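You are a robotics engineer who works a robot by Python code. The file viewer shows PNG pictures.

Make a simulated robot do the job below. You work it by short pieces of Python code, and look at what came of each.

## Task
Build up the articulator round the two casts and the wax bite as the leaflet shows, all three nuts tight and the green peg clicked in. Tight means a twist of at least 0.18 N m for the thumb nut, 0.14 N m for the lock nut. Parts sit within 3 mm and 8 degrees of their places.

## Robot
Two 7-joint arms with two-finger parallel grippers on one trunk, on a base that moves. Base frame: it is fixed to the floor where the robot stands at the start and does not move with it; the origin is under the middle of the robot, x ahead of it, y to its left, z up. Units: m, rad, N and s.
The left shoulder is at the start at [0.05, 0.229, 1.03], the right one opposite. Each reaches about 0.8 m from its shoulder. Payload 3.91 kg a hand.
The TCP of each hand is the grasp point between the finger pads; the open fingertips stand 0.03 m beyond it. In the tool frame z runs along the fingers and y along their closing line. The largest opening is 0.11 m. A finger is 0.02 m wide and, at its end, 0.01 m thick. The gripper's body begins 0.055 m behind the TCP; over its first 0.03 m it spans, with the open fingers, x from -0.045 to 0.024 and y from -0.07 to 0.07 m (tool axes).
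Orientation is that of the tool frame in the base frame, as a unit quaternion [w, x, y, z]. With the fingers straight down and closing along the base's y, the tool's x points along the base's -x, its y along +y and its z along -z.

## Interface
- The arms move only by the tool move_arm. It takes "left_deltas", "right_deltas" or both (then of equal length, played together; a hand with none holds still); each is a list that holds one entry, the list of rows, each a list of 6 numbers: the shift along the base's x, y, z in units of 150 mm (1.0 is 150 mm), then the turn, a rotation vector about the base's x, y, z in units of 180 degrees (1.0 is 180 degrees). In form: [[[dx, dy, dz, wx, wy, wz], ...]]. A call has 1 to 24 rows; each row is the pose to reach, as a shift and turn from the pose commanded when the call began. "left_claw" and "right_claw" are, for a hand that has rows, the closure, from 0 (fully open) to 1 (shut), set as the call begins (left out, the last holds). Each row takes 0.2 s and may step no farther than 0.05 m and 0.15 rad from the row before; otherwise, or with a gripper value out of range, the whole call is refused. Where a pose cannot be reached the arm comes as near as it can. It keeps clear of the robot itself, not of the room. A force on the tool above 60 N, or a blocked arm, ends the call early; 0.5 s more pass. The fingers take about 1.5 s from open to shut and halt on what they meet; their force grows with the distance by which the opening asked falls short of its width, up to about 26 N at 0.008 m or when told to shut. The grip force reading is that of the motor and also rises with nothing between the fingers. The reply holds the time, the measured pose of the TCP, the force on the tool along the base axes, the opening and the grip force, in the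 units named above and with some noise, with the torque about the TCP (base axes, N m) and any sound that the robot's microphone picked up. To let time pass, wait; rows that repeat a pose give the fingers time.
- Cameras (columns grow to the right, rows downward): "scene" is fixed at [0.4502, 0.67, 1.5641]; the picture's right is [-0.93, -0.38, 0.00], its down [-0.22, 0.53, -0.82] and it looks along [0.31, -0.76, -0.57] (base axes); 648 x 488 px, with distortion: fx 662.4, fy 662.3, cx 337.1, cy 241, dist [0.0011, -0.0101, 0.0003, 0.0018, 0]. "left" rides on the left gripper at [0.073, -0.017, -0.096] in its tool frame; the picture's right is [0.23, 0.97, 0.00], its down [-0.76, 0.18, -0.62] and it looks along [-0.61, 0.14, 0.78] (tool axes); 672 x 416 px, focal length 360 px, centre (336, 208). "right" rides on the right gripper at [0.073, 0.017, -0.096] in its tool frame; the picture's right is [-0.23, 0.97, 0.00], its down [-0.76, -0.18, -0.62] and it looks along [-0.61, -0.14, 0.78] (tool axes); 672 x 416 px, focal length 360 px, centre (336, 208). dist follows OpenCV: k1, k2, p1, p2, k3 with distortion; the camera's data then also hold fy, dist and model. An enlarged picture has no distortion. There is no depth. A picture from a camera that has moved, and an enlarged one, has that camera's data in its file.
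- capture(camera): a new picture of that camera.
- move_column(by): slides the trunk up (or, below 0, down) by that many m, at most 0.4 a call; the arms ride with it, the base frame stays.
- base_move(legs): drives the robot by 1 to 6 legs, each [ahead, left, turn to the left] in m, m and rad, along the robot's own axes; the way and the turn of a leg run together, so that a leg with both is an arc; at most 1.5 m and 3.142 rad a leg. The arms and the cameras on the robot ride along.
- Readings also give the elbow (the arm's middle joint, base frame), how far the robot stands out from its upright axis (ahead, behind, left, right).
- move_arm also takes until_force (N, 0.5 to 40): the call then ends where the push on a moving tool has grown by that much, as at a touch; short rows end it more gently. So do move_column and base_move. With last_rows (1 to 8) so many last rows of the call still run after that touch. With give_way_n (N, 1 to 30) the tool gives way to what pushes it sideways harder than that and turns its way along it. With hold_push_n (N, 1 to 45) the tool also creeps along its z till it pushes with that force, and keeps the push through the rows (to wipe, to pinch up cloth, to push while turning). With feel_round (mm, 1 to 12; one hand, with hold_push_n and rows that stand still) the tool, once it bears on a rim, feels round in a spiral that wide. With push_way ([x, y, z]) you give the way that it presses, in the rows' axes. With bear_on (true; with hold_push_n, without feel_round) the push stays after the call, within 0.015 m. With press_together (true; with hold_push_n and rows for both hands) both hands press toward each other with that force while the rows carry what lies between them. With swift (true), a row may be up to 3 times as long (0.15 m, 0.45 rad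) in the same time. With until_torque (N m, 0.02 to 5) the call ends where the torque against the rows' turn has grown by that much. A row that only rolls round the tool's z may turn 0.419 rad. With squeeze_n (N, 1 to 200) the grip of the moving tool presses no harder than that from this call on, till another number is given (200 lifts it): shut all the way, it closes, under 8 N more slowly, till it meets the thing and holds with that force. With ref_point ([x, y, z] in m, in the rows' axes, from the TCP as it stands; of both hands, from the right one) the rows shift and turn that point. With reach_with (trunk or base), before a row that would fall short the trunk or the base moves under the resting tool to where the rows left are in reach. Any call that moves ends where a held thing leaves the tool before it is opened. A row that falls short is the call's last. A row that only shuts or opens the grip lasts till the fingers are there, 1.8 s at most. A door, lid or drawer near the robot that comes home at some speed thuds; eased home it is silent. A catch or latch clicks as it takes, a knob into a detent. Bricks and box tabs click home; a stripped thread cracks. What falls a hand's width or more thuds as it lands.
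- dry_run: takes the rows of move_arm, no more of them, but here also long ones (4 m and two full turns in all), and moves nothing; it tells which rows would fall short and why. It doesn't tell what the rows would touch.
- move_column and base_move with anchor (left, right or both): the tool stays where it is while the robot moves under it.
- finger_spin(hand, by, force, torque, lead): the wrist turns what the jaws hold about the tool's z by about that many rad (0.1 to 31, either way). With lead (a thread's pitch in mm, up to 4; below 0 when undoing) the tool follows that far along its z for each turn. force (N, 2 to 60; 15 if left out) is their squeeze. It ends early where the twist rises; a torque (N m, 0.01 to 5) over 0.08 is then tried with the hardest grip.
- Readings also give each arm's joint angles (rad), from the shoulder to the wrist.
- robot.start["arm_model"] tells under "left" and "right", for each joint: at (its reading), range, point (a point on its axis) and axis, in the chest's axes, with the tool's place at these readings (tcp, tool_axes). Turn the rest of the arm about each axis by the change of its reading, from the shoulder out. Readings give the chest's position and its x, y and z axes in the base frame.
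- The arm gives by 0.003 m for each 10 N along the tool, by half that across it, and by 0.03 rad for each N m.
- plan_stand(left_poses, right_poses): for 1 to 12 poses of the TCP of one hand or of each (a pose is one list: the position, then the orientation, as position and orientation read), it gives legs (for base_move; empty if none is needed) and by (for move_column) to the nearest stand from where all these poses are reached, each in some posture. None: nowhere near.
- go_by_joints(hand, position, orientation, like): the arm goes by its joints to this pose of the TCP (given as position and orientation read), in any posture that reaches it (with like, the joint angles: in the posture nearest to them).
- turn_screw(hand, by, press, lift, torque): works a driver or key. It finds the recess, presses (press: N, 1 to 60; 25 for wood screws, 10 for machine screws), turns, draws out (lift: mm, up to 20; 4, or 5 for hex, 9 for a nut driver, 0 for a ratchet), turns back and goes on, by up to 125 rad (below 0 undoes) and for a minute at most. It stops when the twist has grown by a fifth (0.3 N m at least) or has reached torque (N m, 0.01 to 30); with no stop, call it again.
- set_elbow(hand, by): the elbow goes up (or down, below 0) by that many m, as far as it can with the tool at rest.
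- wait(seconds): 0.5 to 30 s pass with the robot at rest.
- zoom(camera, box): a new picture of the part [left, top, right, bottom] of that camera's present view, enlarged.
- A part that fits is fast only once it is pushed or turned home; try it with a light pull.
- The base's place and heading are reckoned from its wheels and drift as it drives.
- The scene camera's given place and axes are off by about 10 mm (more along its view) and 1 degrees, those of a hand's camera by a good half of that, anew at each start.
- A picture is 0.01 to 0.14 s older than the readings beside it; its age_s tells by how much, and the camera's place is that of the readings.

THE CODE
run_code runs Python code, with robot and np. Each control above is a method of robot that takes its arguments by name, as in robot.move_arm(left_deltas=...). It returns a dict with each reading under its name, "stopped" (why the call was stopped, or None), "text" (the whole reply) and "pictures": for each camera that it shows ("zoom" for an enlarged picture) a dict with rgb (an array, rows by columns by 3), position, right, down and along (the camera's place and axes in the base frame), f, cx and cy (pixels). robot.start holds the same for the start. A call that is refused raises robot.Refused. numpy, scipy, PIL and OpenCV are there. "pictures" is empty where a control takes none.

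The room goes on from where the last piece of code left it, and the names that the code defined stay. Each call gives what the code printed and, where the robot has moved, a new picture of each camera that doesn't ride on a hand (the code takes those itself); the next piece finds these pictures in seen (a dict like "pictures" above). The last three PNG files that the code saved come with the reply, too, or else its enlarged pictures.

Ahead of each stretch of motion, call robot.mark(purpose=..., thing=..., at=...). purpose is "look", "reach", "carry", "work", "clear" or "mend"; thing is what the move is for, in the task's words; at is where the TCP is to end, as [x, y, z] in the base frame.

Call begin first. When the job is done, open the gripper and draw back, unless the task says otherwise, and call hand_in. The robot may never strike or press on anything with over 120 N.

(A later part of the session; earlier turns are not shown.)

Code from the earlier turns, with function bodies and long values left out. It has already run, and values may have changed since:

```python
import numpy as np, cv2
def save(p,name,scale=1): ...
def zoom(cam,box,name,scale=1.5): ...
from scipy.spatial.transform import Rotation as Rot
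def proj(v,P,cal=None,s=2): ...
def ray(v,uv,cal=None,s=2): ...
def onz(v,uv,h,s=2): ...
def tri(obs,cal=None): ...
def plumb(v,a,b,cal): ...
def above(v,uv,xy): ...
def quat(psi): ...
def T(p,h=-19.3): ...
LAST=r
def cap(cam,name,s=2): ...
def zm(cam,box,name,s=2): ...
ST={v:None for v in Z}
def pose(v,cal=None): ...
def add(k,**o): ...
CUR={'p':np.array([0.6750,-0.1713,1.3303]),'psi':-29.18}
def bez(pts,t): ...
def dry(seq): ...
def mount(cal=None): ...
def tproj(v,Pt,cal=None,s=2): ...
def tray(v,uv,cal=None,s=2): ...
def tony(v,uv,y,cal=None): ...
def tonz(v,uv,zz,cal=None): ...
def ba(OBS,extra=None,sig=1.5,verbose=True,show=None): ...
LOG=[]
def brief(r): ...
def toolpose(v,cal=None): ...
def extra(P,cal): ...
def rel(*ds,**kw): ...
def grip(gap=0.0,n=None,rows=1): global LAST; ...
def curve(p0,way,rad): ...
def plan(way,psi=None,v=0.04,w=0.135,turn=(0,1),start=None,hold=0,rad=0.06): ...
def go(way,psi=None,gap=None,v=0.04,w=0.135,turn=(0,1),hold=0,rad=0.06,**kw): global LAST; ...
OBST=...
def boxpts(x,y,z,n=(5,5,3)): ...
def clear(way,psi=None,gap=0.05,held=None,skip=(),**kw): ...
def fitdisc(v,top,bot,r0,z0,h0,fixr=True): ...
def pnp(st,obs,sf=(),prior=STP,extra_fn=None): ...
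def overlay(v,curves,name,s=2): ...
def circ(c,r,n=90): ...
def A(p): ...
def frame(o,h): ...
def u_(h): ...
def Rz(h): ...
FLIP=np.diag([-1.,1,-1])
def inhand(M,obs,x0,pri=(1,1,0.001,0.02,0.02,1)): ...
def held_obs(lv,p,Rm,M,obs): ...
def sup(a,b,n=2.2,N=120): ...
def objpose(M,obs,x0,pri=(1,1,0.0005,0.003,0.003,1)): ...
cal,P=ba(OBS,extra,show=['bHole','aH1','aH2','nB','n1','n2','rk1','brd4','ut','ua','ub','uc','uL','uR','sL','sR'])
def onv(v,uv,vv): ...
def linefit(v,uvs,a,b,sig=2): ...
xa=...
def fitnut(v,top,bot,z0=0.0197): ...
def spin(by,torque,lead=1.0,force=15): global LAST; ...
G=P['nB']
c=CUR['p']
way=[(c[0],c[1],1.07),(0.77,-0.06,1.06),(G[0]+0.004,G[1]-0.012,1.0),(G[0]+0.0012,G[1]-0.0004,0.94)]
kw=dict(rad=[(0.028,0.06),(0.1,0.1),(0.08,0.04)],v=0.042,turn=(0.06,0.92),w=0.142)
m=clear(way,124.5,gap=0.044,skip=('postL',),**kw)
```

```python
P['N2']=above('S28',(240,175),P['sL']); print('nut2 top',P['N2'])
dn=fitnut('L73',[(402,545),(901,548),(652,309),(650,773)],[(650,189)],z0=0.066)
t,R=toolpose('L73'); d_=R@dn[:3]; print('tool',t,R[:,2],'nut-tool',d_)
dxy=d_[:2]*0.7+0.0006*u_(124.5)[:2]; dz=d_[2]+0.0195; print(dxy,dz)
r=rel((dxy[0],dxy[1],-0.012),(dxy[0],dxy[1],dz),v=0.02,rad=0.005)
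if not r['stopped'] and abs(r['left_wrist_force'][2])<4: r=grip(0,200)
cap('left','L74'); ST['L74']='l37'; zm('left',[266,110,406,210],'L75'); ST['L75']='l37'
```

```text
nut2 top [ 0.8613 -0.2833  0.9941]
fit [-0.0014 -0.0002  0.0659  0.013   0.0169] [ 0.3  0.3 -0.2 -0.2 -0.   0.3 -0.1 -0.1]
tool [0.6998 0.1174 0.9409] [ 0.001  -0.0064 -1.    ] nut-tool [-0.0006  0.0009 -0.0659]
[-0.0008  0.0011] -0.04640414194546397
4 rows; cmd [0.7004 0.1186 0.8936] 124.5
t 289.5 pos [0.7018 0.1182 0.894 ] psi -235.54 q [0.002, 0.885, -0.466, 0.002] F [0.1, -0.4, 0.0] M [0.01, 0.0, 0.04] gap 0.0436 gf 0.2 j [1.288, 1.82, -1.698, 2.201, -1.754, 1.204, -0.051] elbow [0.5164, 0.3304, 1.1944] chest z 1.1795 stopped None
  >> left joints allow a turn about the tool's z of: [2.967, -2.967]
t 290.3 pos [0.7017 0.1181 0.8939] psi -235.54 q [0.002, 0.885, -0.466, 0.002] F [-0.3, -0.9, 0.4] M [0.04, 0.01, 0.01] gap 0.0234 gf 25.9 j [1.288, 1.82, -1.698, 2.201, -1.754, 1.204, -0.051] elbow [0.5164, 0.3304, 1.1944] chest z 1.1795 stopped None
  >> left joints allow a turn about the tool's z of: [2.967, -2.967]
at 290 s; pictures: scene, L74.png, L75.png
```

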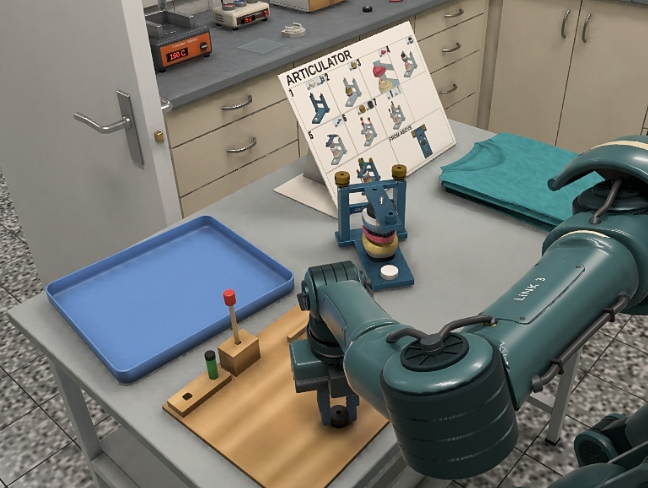

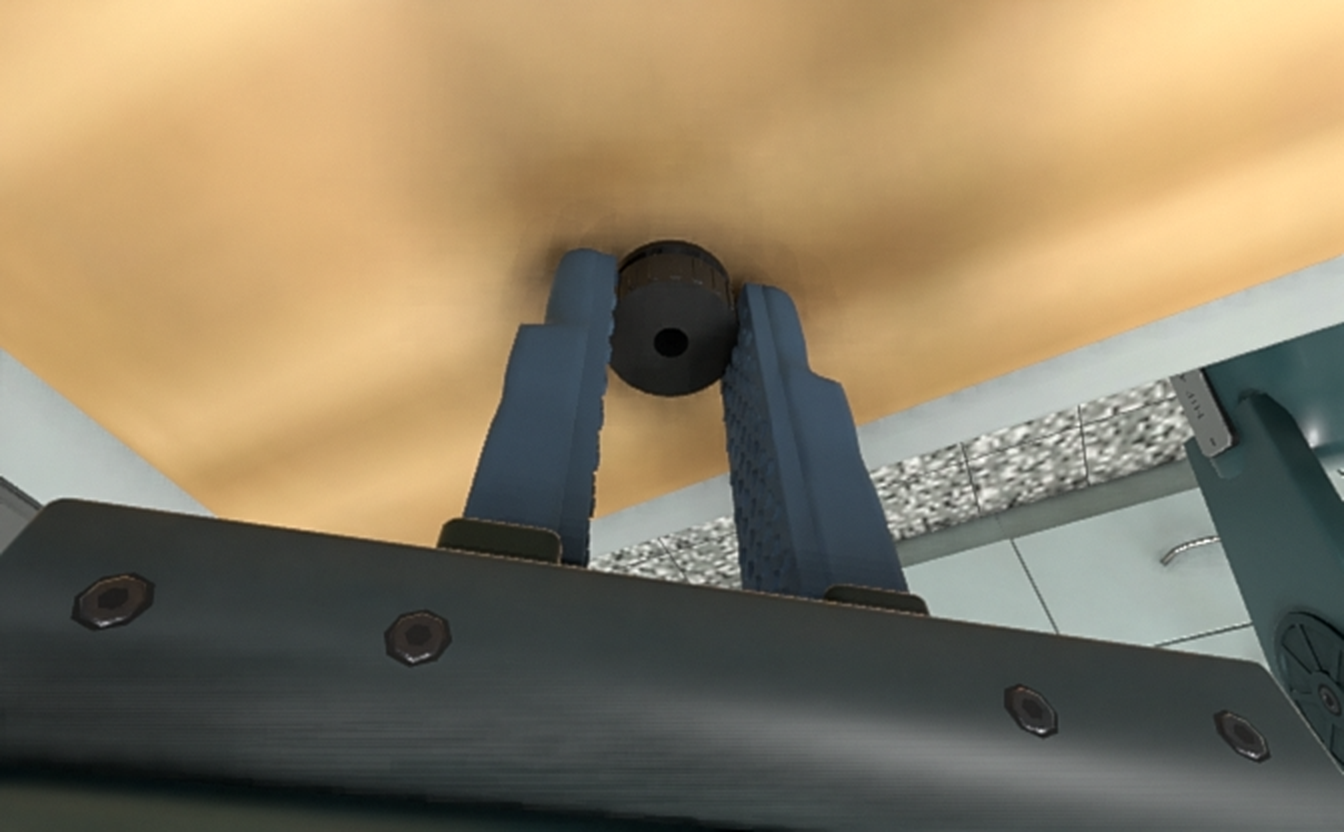

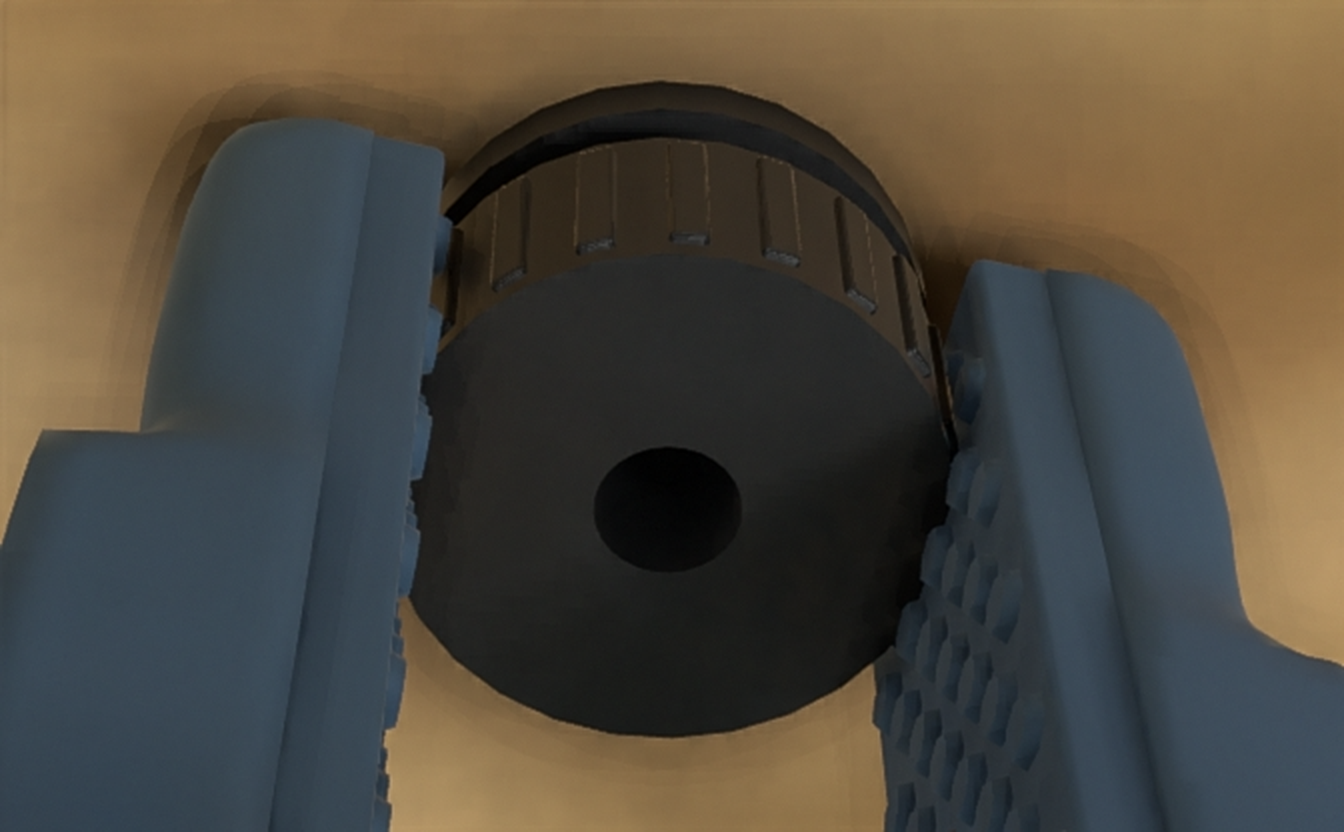

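```python
dn=fitnut('L75',[(667,254),(667,737),(413,600),(530,285),(810,287),(890,648),(470,670)],[(664,81),(505,135),(825,137)],z0=0.019)
print(tonz('L75',(668,509),dn[2]))
NHp=np.array([dn[0],dn[1],dn[2]+0.017])
P['UT']=onz('S28',(714,437),0.9873)
S=P['UT']; psi=CUR['psi']
T_=S-Rz(psi)@FLIP@NHp+np.array([0.0010,0.0003,0.0]); print(T_)
c=CUR['p']; way=[(c[0],c[1],1.0),(0.735,-0.1,1.06),(T_[0],T_[1]+0.002,1.06),(T_[0],T_[1],T_[2]+0.012)]
kw=dict(rad=[(0.07,0.08),(0.08,0.07),(0.06,0.02)],v=0.04)
m=clear(way,None,gap=0.026,held=(0.013,0.037),**kw)
if m>0.008:
    robot.mark(purpose='carry',thing='thumb nut',at=[float(x) for x in T_])
    r=go(way,None,**kw)
    cap('left','L76'); ST['L76']='l38'; zm('left',[226,40,446,210],'L77'); ST['L77']='l38'; zm('scene',[327,160,435,241],'S29')
```

```text
fit [-0.0002  0.      0.0188  0.013   0.0166] [ 0.5  0.4 -1.   0.4 -0.3  0.6  0.2  1.8 -0.4 -2.   0.2 -0.2 -0.2]
[-0.0002  0.      0.0188]
[ 0.7759 -0.2484  1.0231]
14 rows; near: {('held', 'boss'): 0.0276, ('held', 'stud'): 0.0101, ('fing', 'stud'): 0.0191}
14 rows; cmd [ 0.7759 -0.2484  1.0351] 124.5
t 293.5 pos [ 0.7762 -0.2489  1.0364] psi -235.54 q [0.002, 0.885, -0.466, 0.002] F [0.2, 0.1, -0.4] M [0.02, -0.01, 0.01] gap 0.0234 gf 26.1 j [1.56, 0.606, -1.417, 1.569, -1.58, 1.712, 0.501] elbow [0.7267, 0.0448, 1.1806] chest z 1.1816 stopped None
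  >> left joints allow a turn about the tool's z of: [3.491, -2.443]
at 294 s; pictures: scene, L76.png, L77.png, S29.png
```

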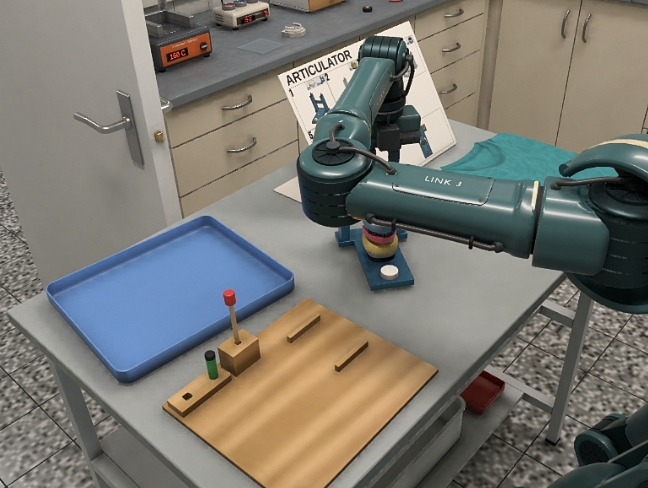

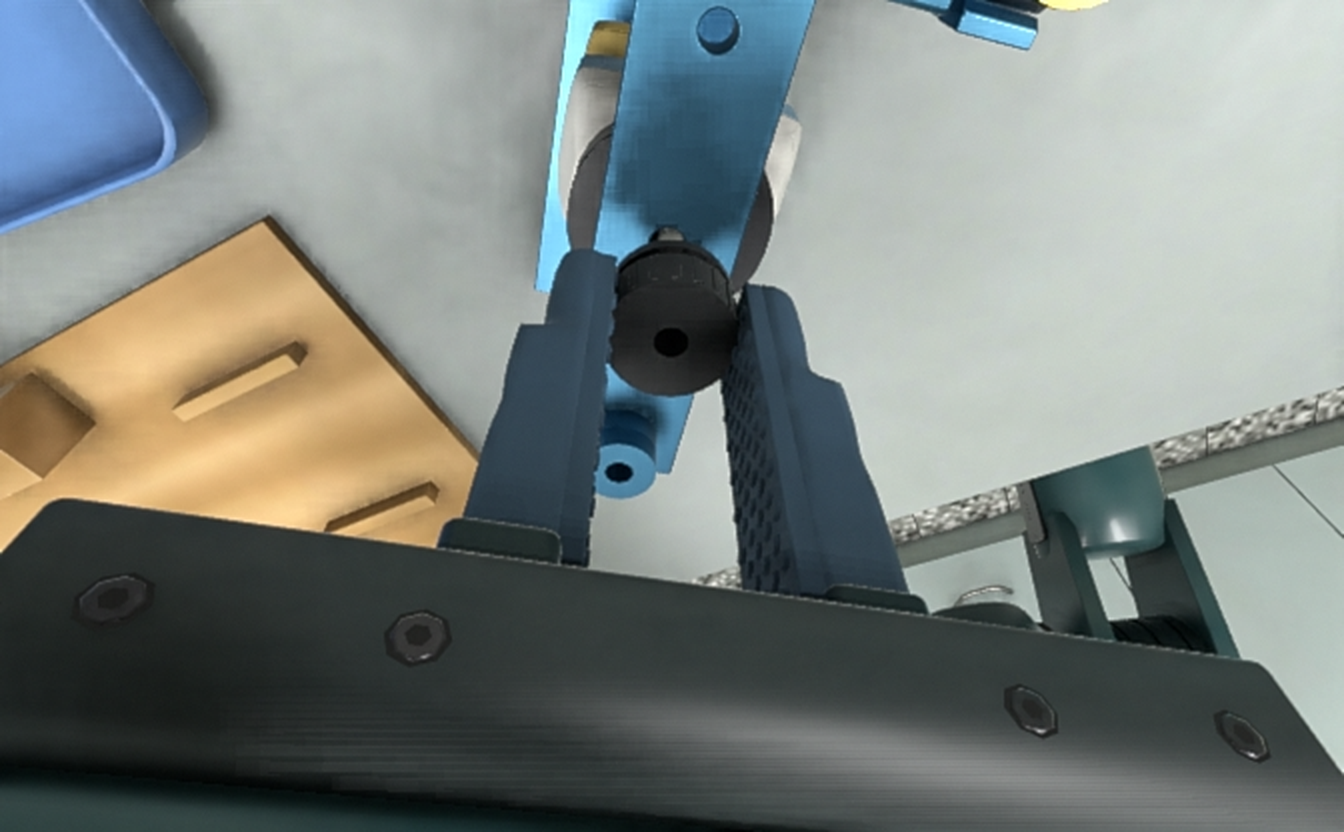

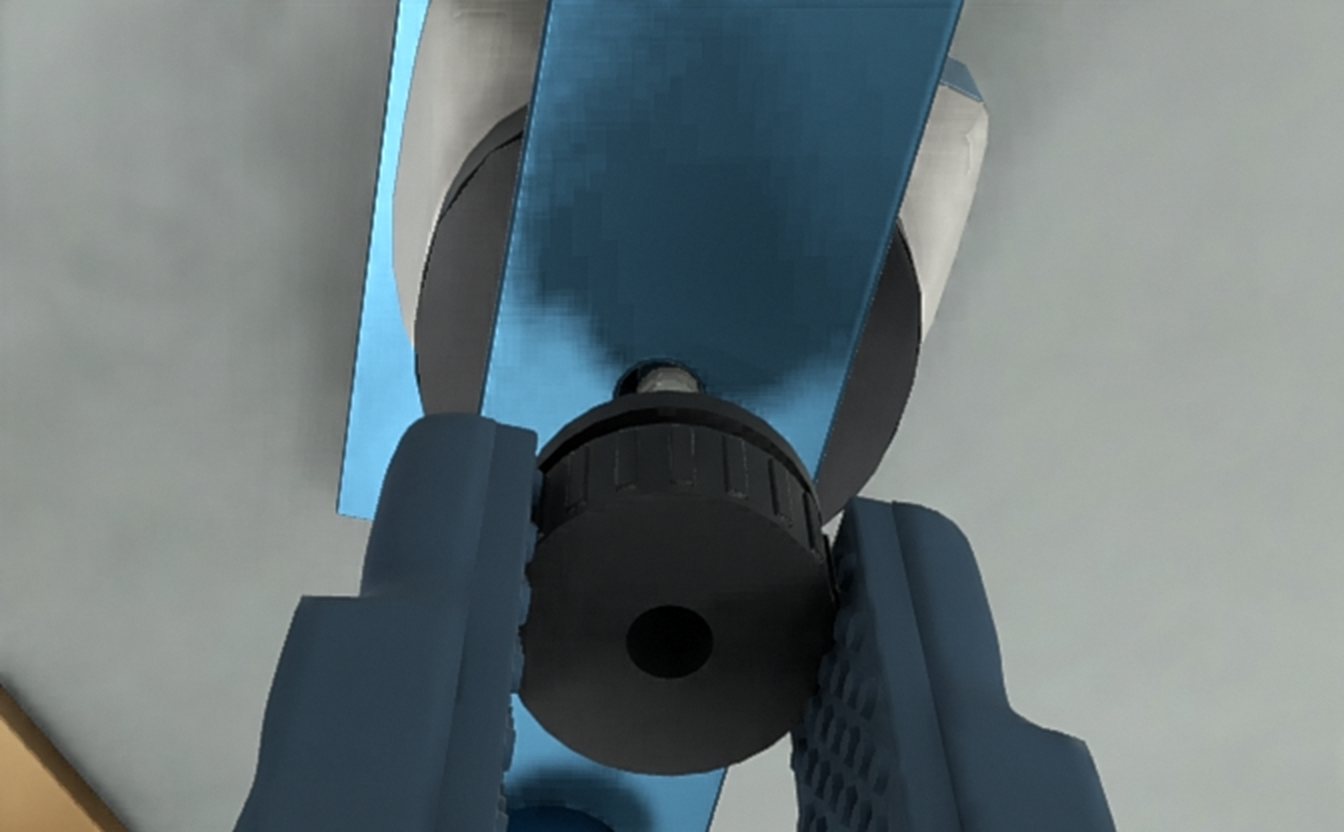

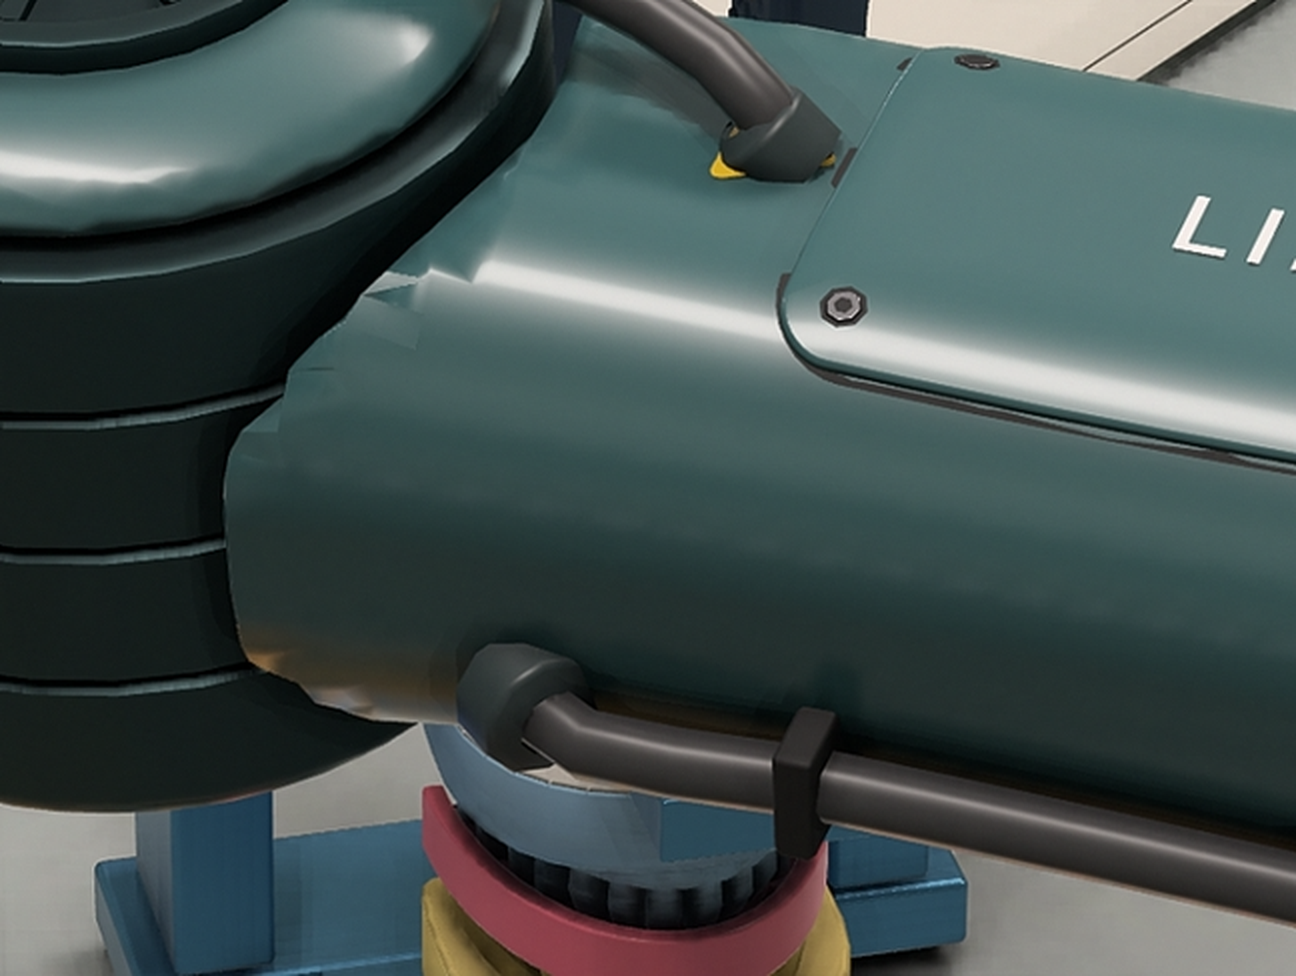

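```python
pnp('l38',[('L76','H1',(718,30)),('L76','BO',(618,472)),('L76','F1',(670,474)),('L76','brd2',(262,222)),('L77','bFL',(337,514))])
t,R=toolpose('L76'); C=t+R@NHp; print('tool',t,R[:,2],'nut',C,'to stud',P['UT']-C,'pnp-cmd',t-CUR['p'],'read',LAST['left_position'])
sb=P['UT'].copy(); sb[2]=xa[2]
overlay('L77',[(circ(sb,.003,30),'red'),(circ(xa[:3],.0045,40),'yellow'),(circ(C,.013),'cyan'),(circ(C+[0,0,.017],.013),'cyan')],'o.png')
```

```text
l38 [-0.0004  0.0002  0.0002  0.0006  0.0007 -0.    ] res [ 0.2 -0.2  0.4  0.1 -0.5  0.   0.5 -0.  -0.5  0.5]
tool [ 0.7744 -0.248   1.0353] [ 0.0009 -0.0071 -1.    ] nut [ 0.7743 -0.2481  0.9995] to stud [ 0.0004 -0.0004 -0.0122] pnp-cmd [-0.0014  0.0003  0.0002] read [0.7762, -0.2489, 1.0364]
at 294 s; pictures: o.png
```

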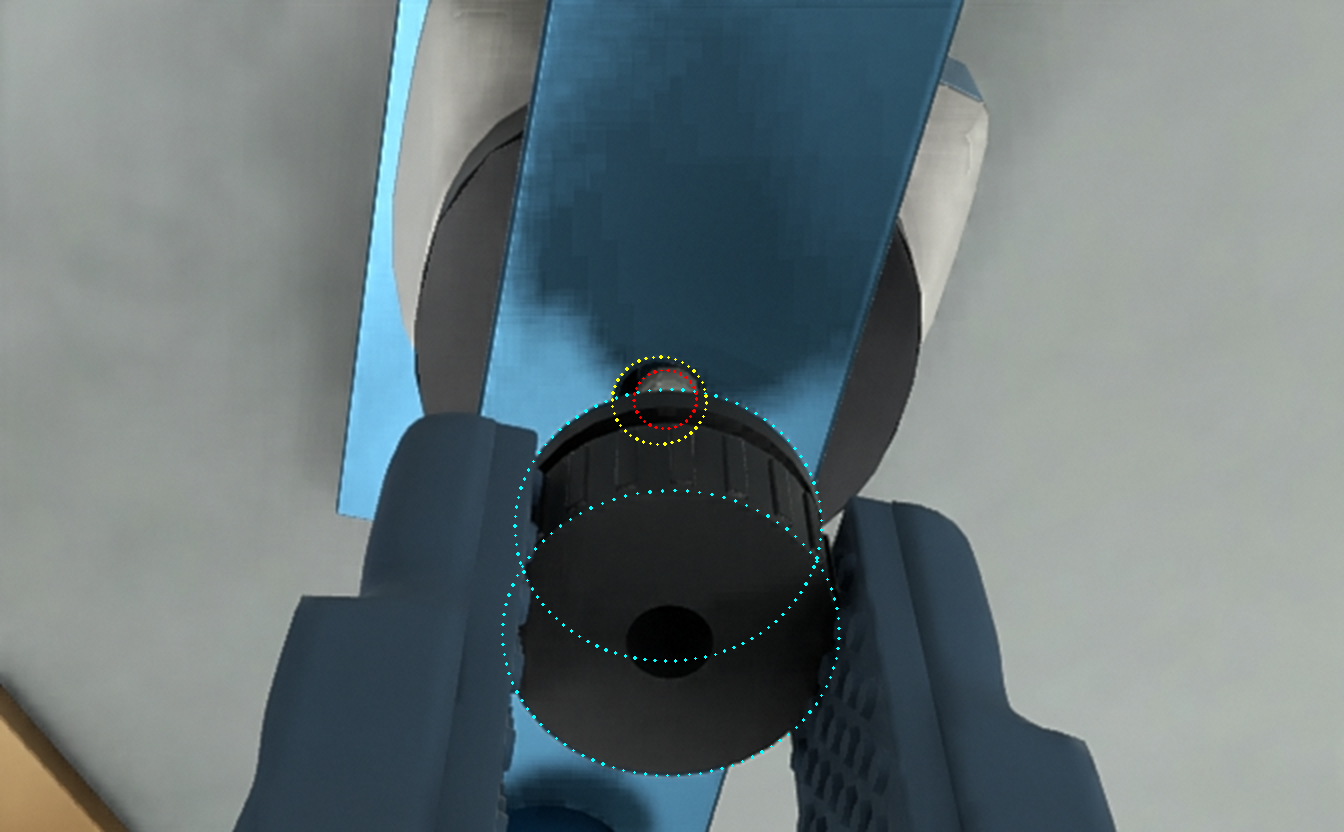

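```python
def go(way,psi=None,gap=None,v=0.04,w=0.135,turn=(0,1),hold=0,rad=0.06,tilt=None,**kw):
    global LAST
    rows,end=plan(way,psi,v,w,turn,hold=hold,rad=rad)
    assert len(rows)<=24,len(rows)
    if tilt is not None:
        new=[]
        for i,q in enumerate(rows):
            rv=(Rot.from_rotvec([0,0,q[5]*np.pi])*Rot.from_rotvec(np.r_[tilt,0]*min(1,(i+1)/3))).as_rotvec()/np.pi
            new.append(q[:3]+[float(a) for a in rv])
        rows=new
    if gap is not None: kw['left_claw']=float(np.clip(1-gap/0.11,0,1))
    r=robot.move_arm(left_deltas=[rows],**kw); LAST=r; LOG.append(r)
    CUR.update(end)
    if r['stopped']: CUR['p']=np.r_[end['p'][:2],r['left_position'][2]]
    print(len(rows),'rows; cmd',end['p'],end['psi']); brief(r); return r
zA=LAST['left_position'][2]
r=rel((0.0003,-0.0005,-0.005),(0.0003,-0.0005,-0.0245),v=0.003,rad=0.002,until_force=4,tilt=(0.005,0.0))
print('sank',zA-r['left_position'][2])
cap('left','L78'); ST['L78']='l39'; zm('left',[226,40,446,210],'L79'); ST['L79']='l39'
```

```text
10 rows; cmd [ 0.7762 -0.2489  1.0106] 124.5
t 296.1 pos [ 0.7766 -0.2485  1.0137] psi -235.54 q [0.001, 0.885, -0.466, 0.002] F [0.2, 0.2, 0.8] M [0.0, 0.02, 0.01] gap 0.0234 gf 26.1 j [1.524, 0.607, -1.433, 1.574, -1.609, 1.676, 0.501] elbow [0.7264, 0.0495, 1.173] chest z 1.1816 stopped stopped in row 10 (left hand): the force on the tool changed by as much as was asked; the commanded pose now lies on the row's line, as far along as the tool got
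  >> left joints allow a turn about the tool's z of: [3.491, -2.443]
  >> stopped in row 10 (left hand): the force on the tool changed by as much as was asked; the commanded pose now lies on the row's line, as far along as the tool got
sank 0.022699999999999942
at 296 s; pictures: scene, L78.png, L79.png
```

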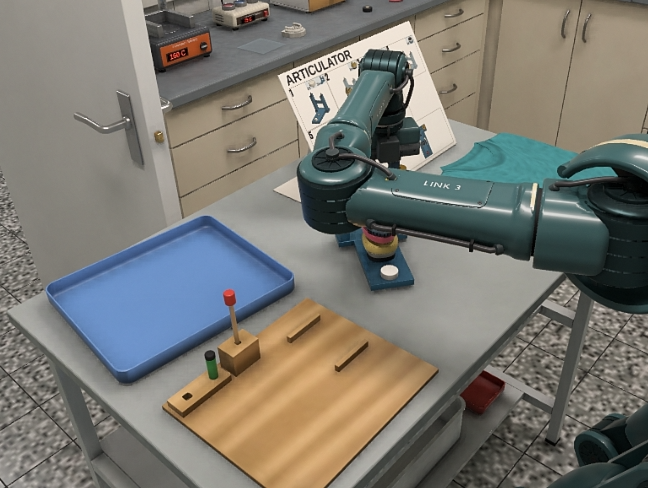

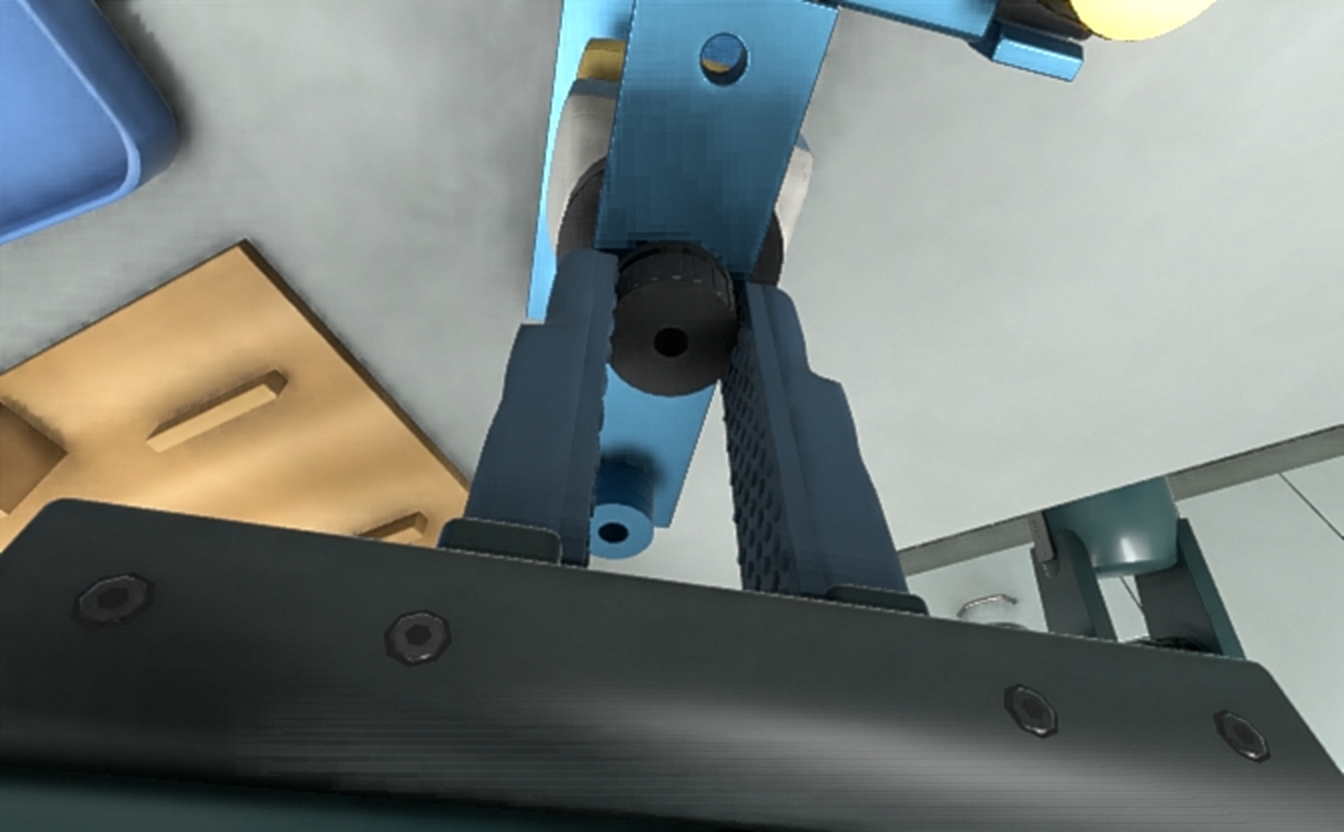

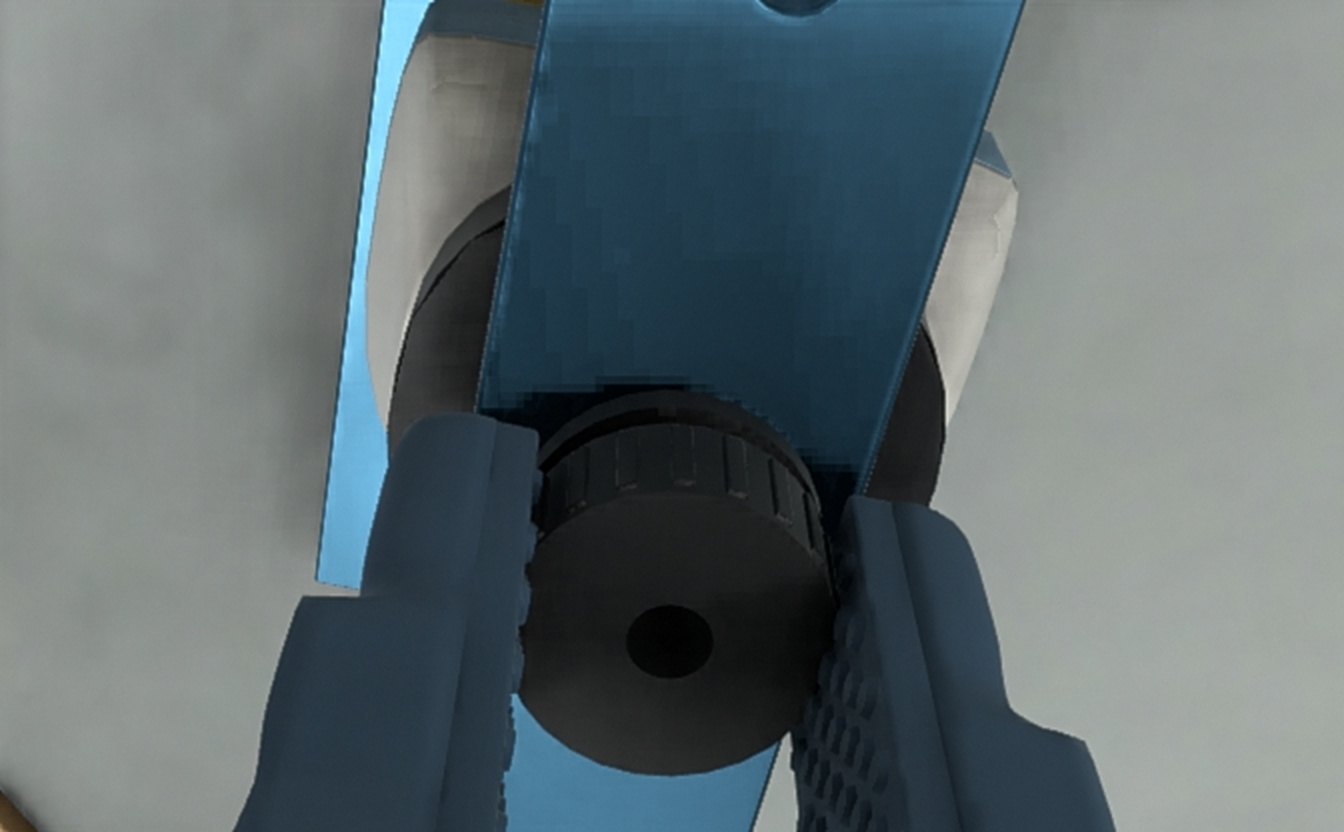

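```python
robot.mark(purpose='work',thing='thumb nut',at=[0.776,-0.249,1.011])
r=spin(22,0.24,lead=1.0)
cap('left','L80'); ST['L80']='l40'; zm('left',[226,40,446,210],'L81'); ST['L81']='l40'; zm('scene',[327,205,435,286],'S30')
```

```text
t 362.5 pos [ 0.7764 -0.2496  1.01  ] psi -56.21 q [-0.003, 0.471, 0.882, -0.004] F [0.3, 0.5, 0.0] M [0.0, -0.03, 0.0] gap 0.0375 gf 0.0 j [1.459, 0.599, -1.351, 1.566, -1.656, 1.724, -2.658] elbow [0.7242, 0.0466, 1.1574] chest z 1.1816 stopped None
  >> fingers rolled: 21.991
  >> strokes: 8
{'p': array([ 0.7764, -0.2496,  1.01  ]), 'psi': np.float64(-56.205647123550875)}
at 363 s; pictures: scene, L80.png, L81.png, S30.png
```

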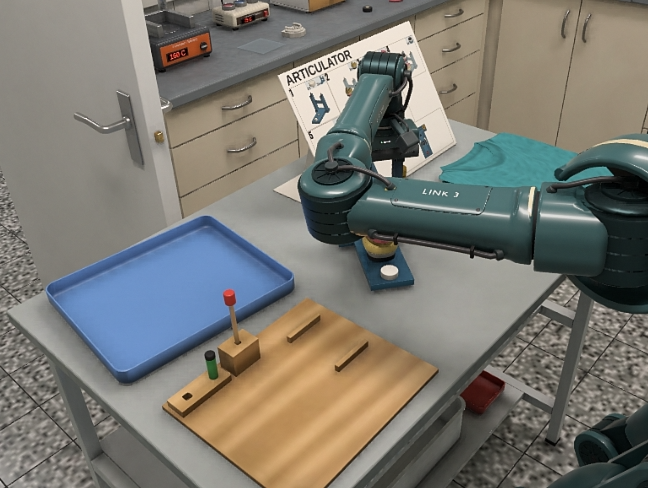

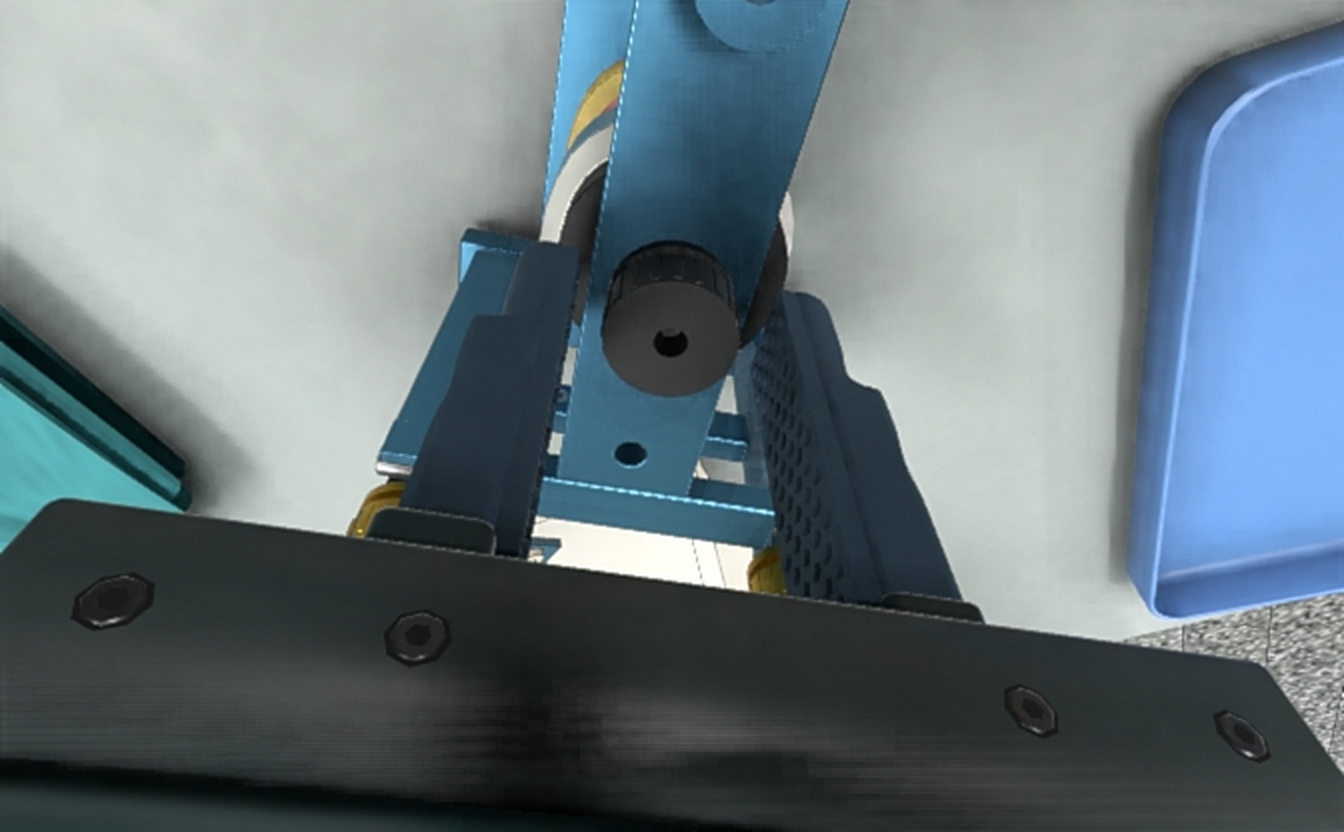

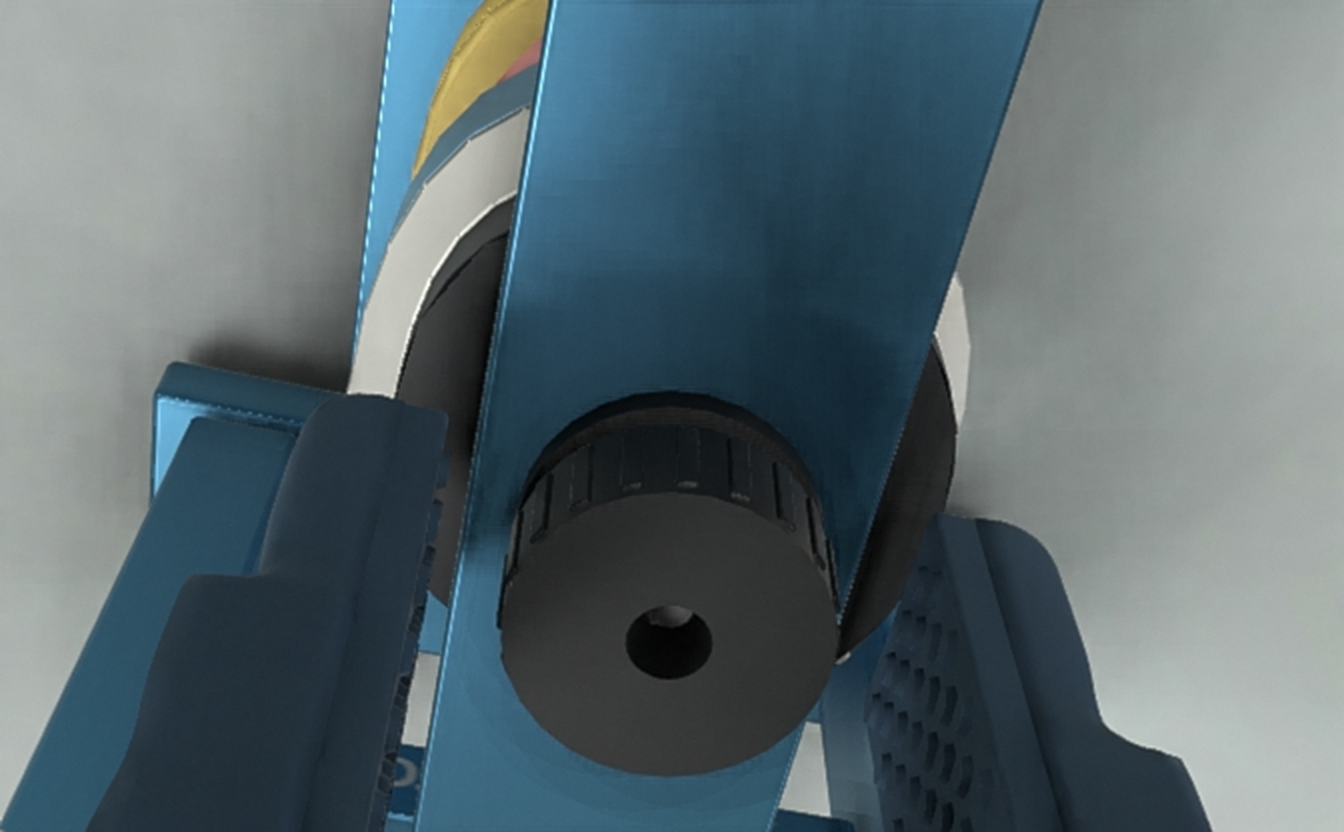

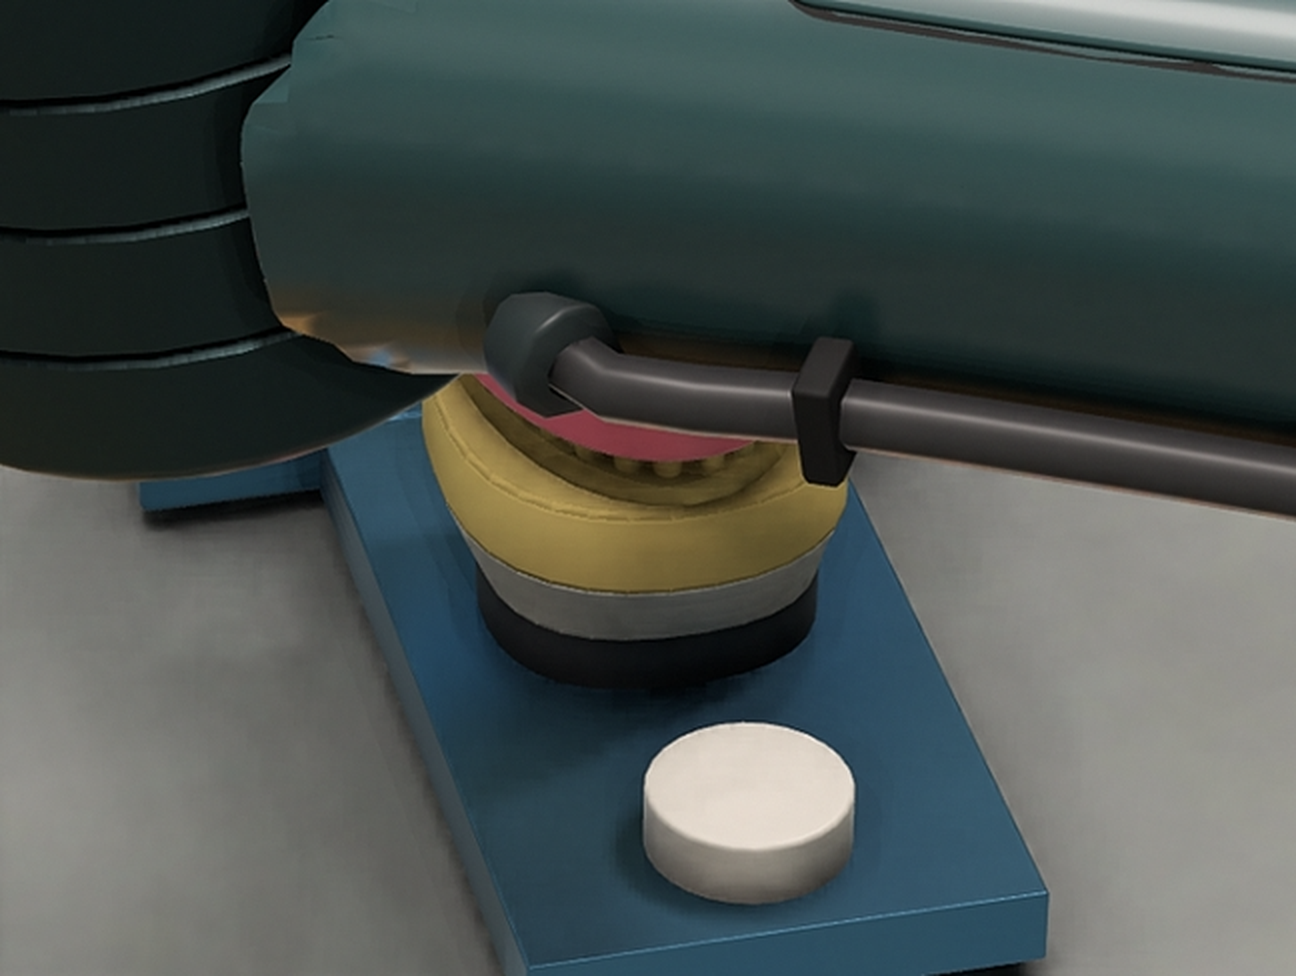

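```python
import inspect
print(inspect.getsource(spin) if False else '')
print(CUR, LAST.get('text') if isinstance(LAST,dict) else LAST)
robot.mark(purpose='work', thing='thumb nut', at=[0.7764,-0.2496,1.009])
r=spin(10,0.24,lead=1.0)
print(CUR)
```

```text
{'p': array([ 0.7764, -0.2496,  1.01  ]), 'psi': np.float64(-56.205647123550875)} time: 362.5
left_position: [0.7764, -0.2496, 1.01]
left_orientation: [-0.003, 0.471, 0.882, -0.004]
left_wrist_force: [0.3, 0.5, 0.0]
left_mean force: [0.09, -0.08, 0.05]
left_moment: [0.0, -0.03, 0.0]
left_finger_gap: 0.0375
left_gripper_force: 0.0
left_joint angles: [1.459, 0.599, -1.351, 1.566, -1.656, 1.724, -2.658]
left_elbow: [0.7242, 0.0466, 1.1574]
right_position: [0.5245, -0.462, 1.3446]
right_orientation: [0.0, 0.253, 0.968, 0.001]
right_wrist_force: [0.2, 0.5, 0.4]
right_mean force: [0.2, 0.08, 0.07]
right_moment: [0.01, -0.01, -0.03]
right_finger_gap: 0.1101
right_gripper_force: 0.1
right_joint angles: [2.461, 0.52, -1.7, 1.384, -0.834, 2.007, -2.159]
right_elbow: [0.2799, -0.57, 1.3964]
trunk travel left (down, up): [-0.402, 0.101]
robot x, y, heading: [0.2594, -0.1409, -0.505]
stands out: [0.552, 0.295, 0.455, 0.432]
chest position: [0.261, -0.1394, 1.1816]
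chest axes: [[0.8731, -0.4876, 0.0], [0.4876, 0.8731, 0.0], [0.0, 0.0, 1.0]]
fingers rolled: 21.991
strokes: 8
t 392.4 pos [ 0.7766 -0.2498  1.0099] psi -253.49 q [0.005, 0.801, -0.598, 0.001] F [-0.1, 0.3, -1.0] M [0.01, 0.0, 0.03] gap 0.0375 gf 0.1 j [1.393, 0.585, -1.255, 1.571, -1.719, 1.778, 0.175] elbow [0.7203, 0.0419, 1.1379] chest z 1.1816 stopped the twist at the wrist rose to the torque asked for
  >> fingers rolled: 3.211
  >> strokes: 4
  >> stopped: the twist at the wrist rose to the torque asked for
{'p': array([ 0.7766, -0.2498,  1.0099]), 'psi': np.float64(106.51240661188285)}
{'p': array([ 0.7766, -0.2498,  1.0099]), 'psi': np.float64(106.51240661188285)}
at 392 s; pictures: scene
```

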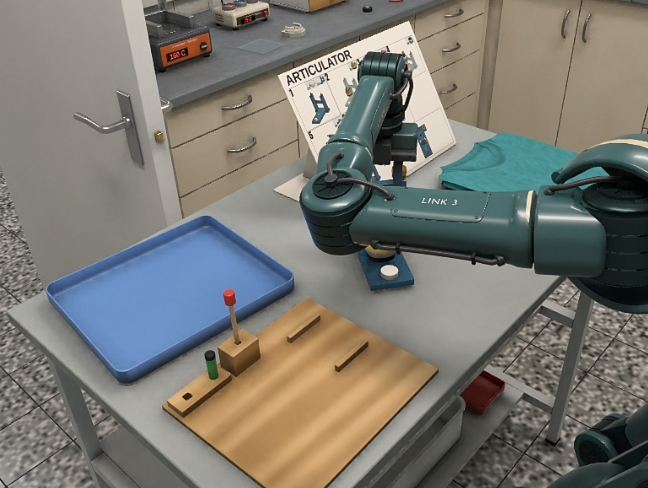

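```python
cap('left','L82'); zm('left',[168,104,504,416],'L83')
print(OBST)
print({k:np.round(v,4).tolist() for k,v in P.items()})
```

```text
{'pin': (0.8797, 0.0723, 0.008, 0.9905), 'green': (0.8925, 0.1202, 0.008, 0.914), 'block': (0.878, 0.072, 0.031, 0.897), 'postL': (0.861, -0.2825, 0.016, 0.994), 'postR': (0.7755, -0.3415, 0.016, 0.994), 'whiteT': (0.74, -0.1988, 0.015, 0.877), 'stack': (0.7742, -0.2485, 0.03, 0.966), 'stud': (0.7742, -0.2485, 0.003, 0.988), 'boss': (0.7405, -0.199, 0.02, 0.991)}
{'bFL': [0.7591, -0.1598, 0.866], 'bFR': [0.6971, -0.2024, 0.8662], 'bHole': [0.7405, -0.1991, 0.8662], 'bCL': [0.859, -0.2571, 0.8662], 'bCR': [0.752, -0.3308, 0.8662], 'aH1': [0.8217, -0.0259, 0.8801], 'aH2': [0.7776, -0.0125, 0.8801], 'aBoss': [0.7203, 0.0053, 0.8953], 'aF1': [0.7042, -0.0073, 0.8801], 'aF2': [0.7139, 0.0247, 0.88], 'nB': [0.7, 0.1179, 0.8751], 'n1': [0.7502, 0.1078, 0.8751], 'brd1': [0.603, -0.0247, 0.8573], 'bFLb': [0.7592, -0.1598, 0.8545], 'bFRb': [0.6965, -0.2014, 0.8553], 'bJR': [0.7737, -0.3138, 0.8662], 'bJL': [0.8356, -0.2713, 0.8662], 'sL': [0.8613, -0.2833, 0.9896], 'sR': [0.7758, -0.3425, 0.9894], 'key': [0.7732, -0.2474, 0.8728], 'n2': [0.8409, 0.1736, 0.8751], 'white': [0.906, 0.1666, 0.8796], 'blk1': [0.8689, 0.1004, 0.8977], 'blk2': [0.8547, 0.0529, 0.8972], 'blk3': [0.9006, 0.091, 0.8977], 'rk1': [0.8969, 0.1933, 0.8695], 'pinT': [0.8796, 0.0726, 0.9912], 'grT': [0.8923, 0.1204, 0.9151], 'brd2': [0.8506, -0.1001, 0.8575], 'rk2': [0.9292, 0.1837, 0.8694], 'brd3': [0.9378, 0.1865, 0.8577], 'gLo': [0.8006, 0.1422, 0.8928], 'gRi': [0.7927, 0.1011, 0.8926], 'gLi': [0.7986, 0.1326, 0.8924], 'gRo': [0.7914, 0.0913, 0.8926], 'mR': [0.7968, 0.0954, 0.9056], 'mL': [0.8038, 0.1361, 0.9053], 'w1': [0.6845, -0.0134, 0.8689], 'w2': [0.6923, 0.0165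, 0.8686], 'w3': [0.6813, -0.027, 0.8687], 'w4': [0.6957, 0.0297, 0.869], 'brd4': [0.6902, 0.2612, 0.8581], 'ut': [0.7345, 0.1903, 0.9281], 'ua': [0.7079, 0.1985, 0.8864], 'ub': [0.7072, 0.1855, 0.886], 'uc': [0.7089, 0.2084, 0.8863], 'uL': [0.7112, 0.2196, 0.8863], 'uR': [0.7084, 0.1633, 0.8845], 'H1': [0.801, -0.286, 0.9748], 'BO': [0.741, -0.1985, 0.99], 'UT': [0.7747, -0.2485, 0.9873], 'F1': [0.7206, -0.1983, 0.9749], 'F2': [0.7483, -0.1793, 0.9748], 'pLo': [0.8734, -0.2871, 0.9763], 'pLi': [0.8603, -0.2959, 0.9764], 'pRi': [0.7877, -0.3459, 0.9765], 'pRo': [0.7748, -0.3549, 0.9763], 'N1': [0.7757, -0.3425, 0.9938], 'N2': [0.8613, -0.2833, 0.9941]}
at 392 s; pictures: L82.png, L83.png
```

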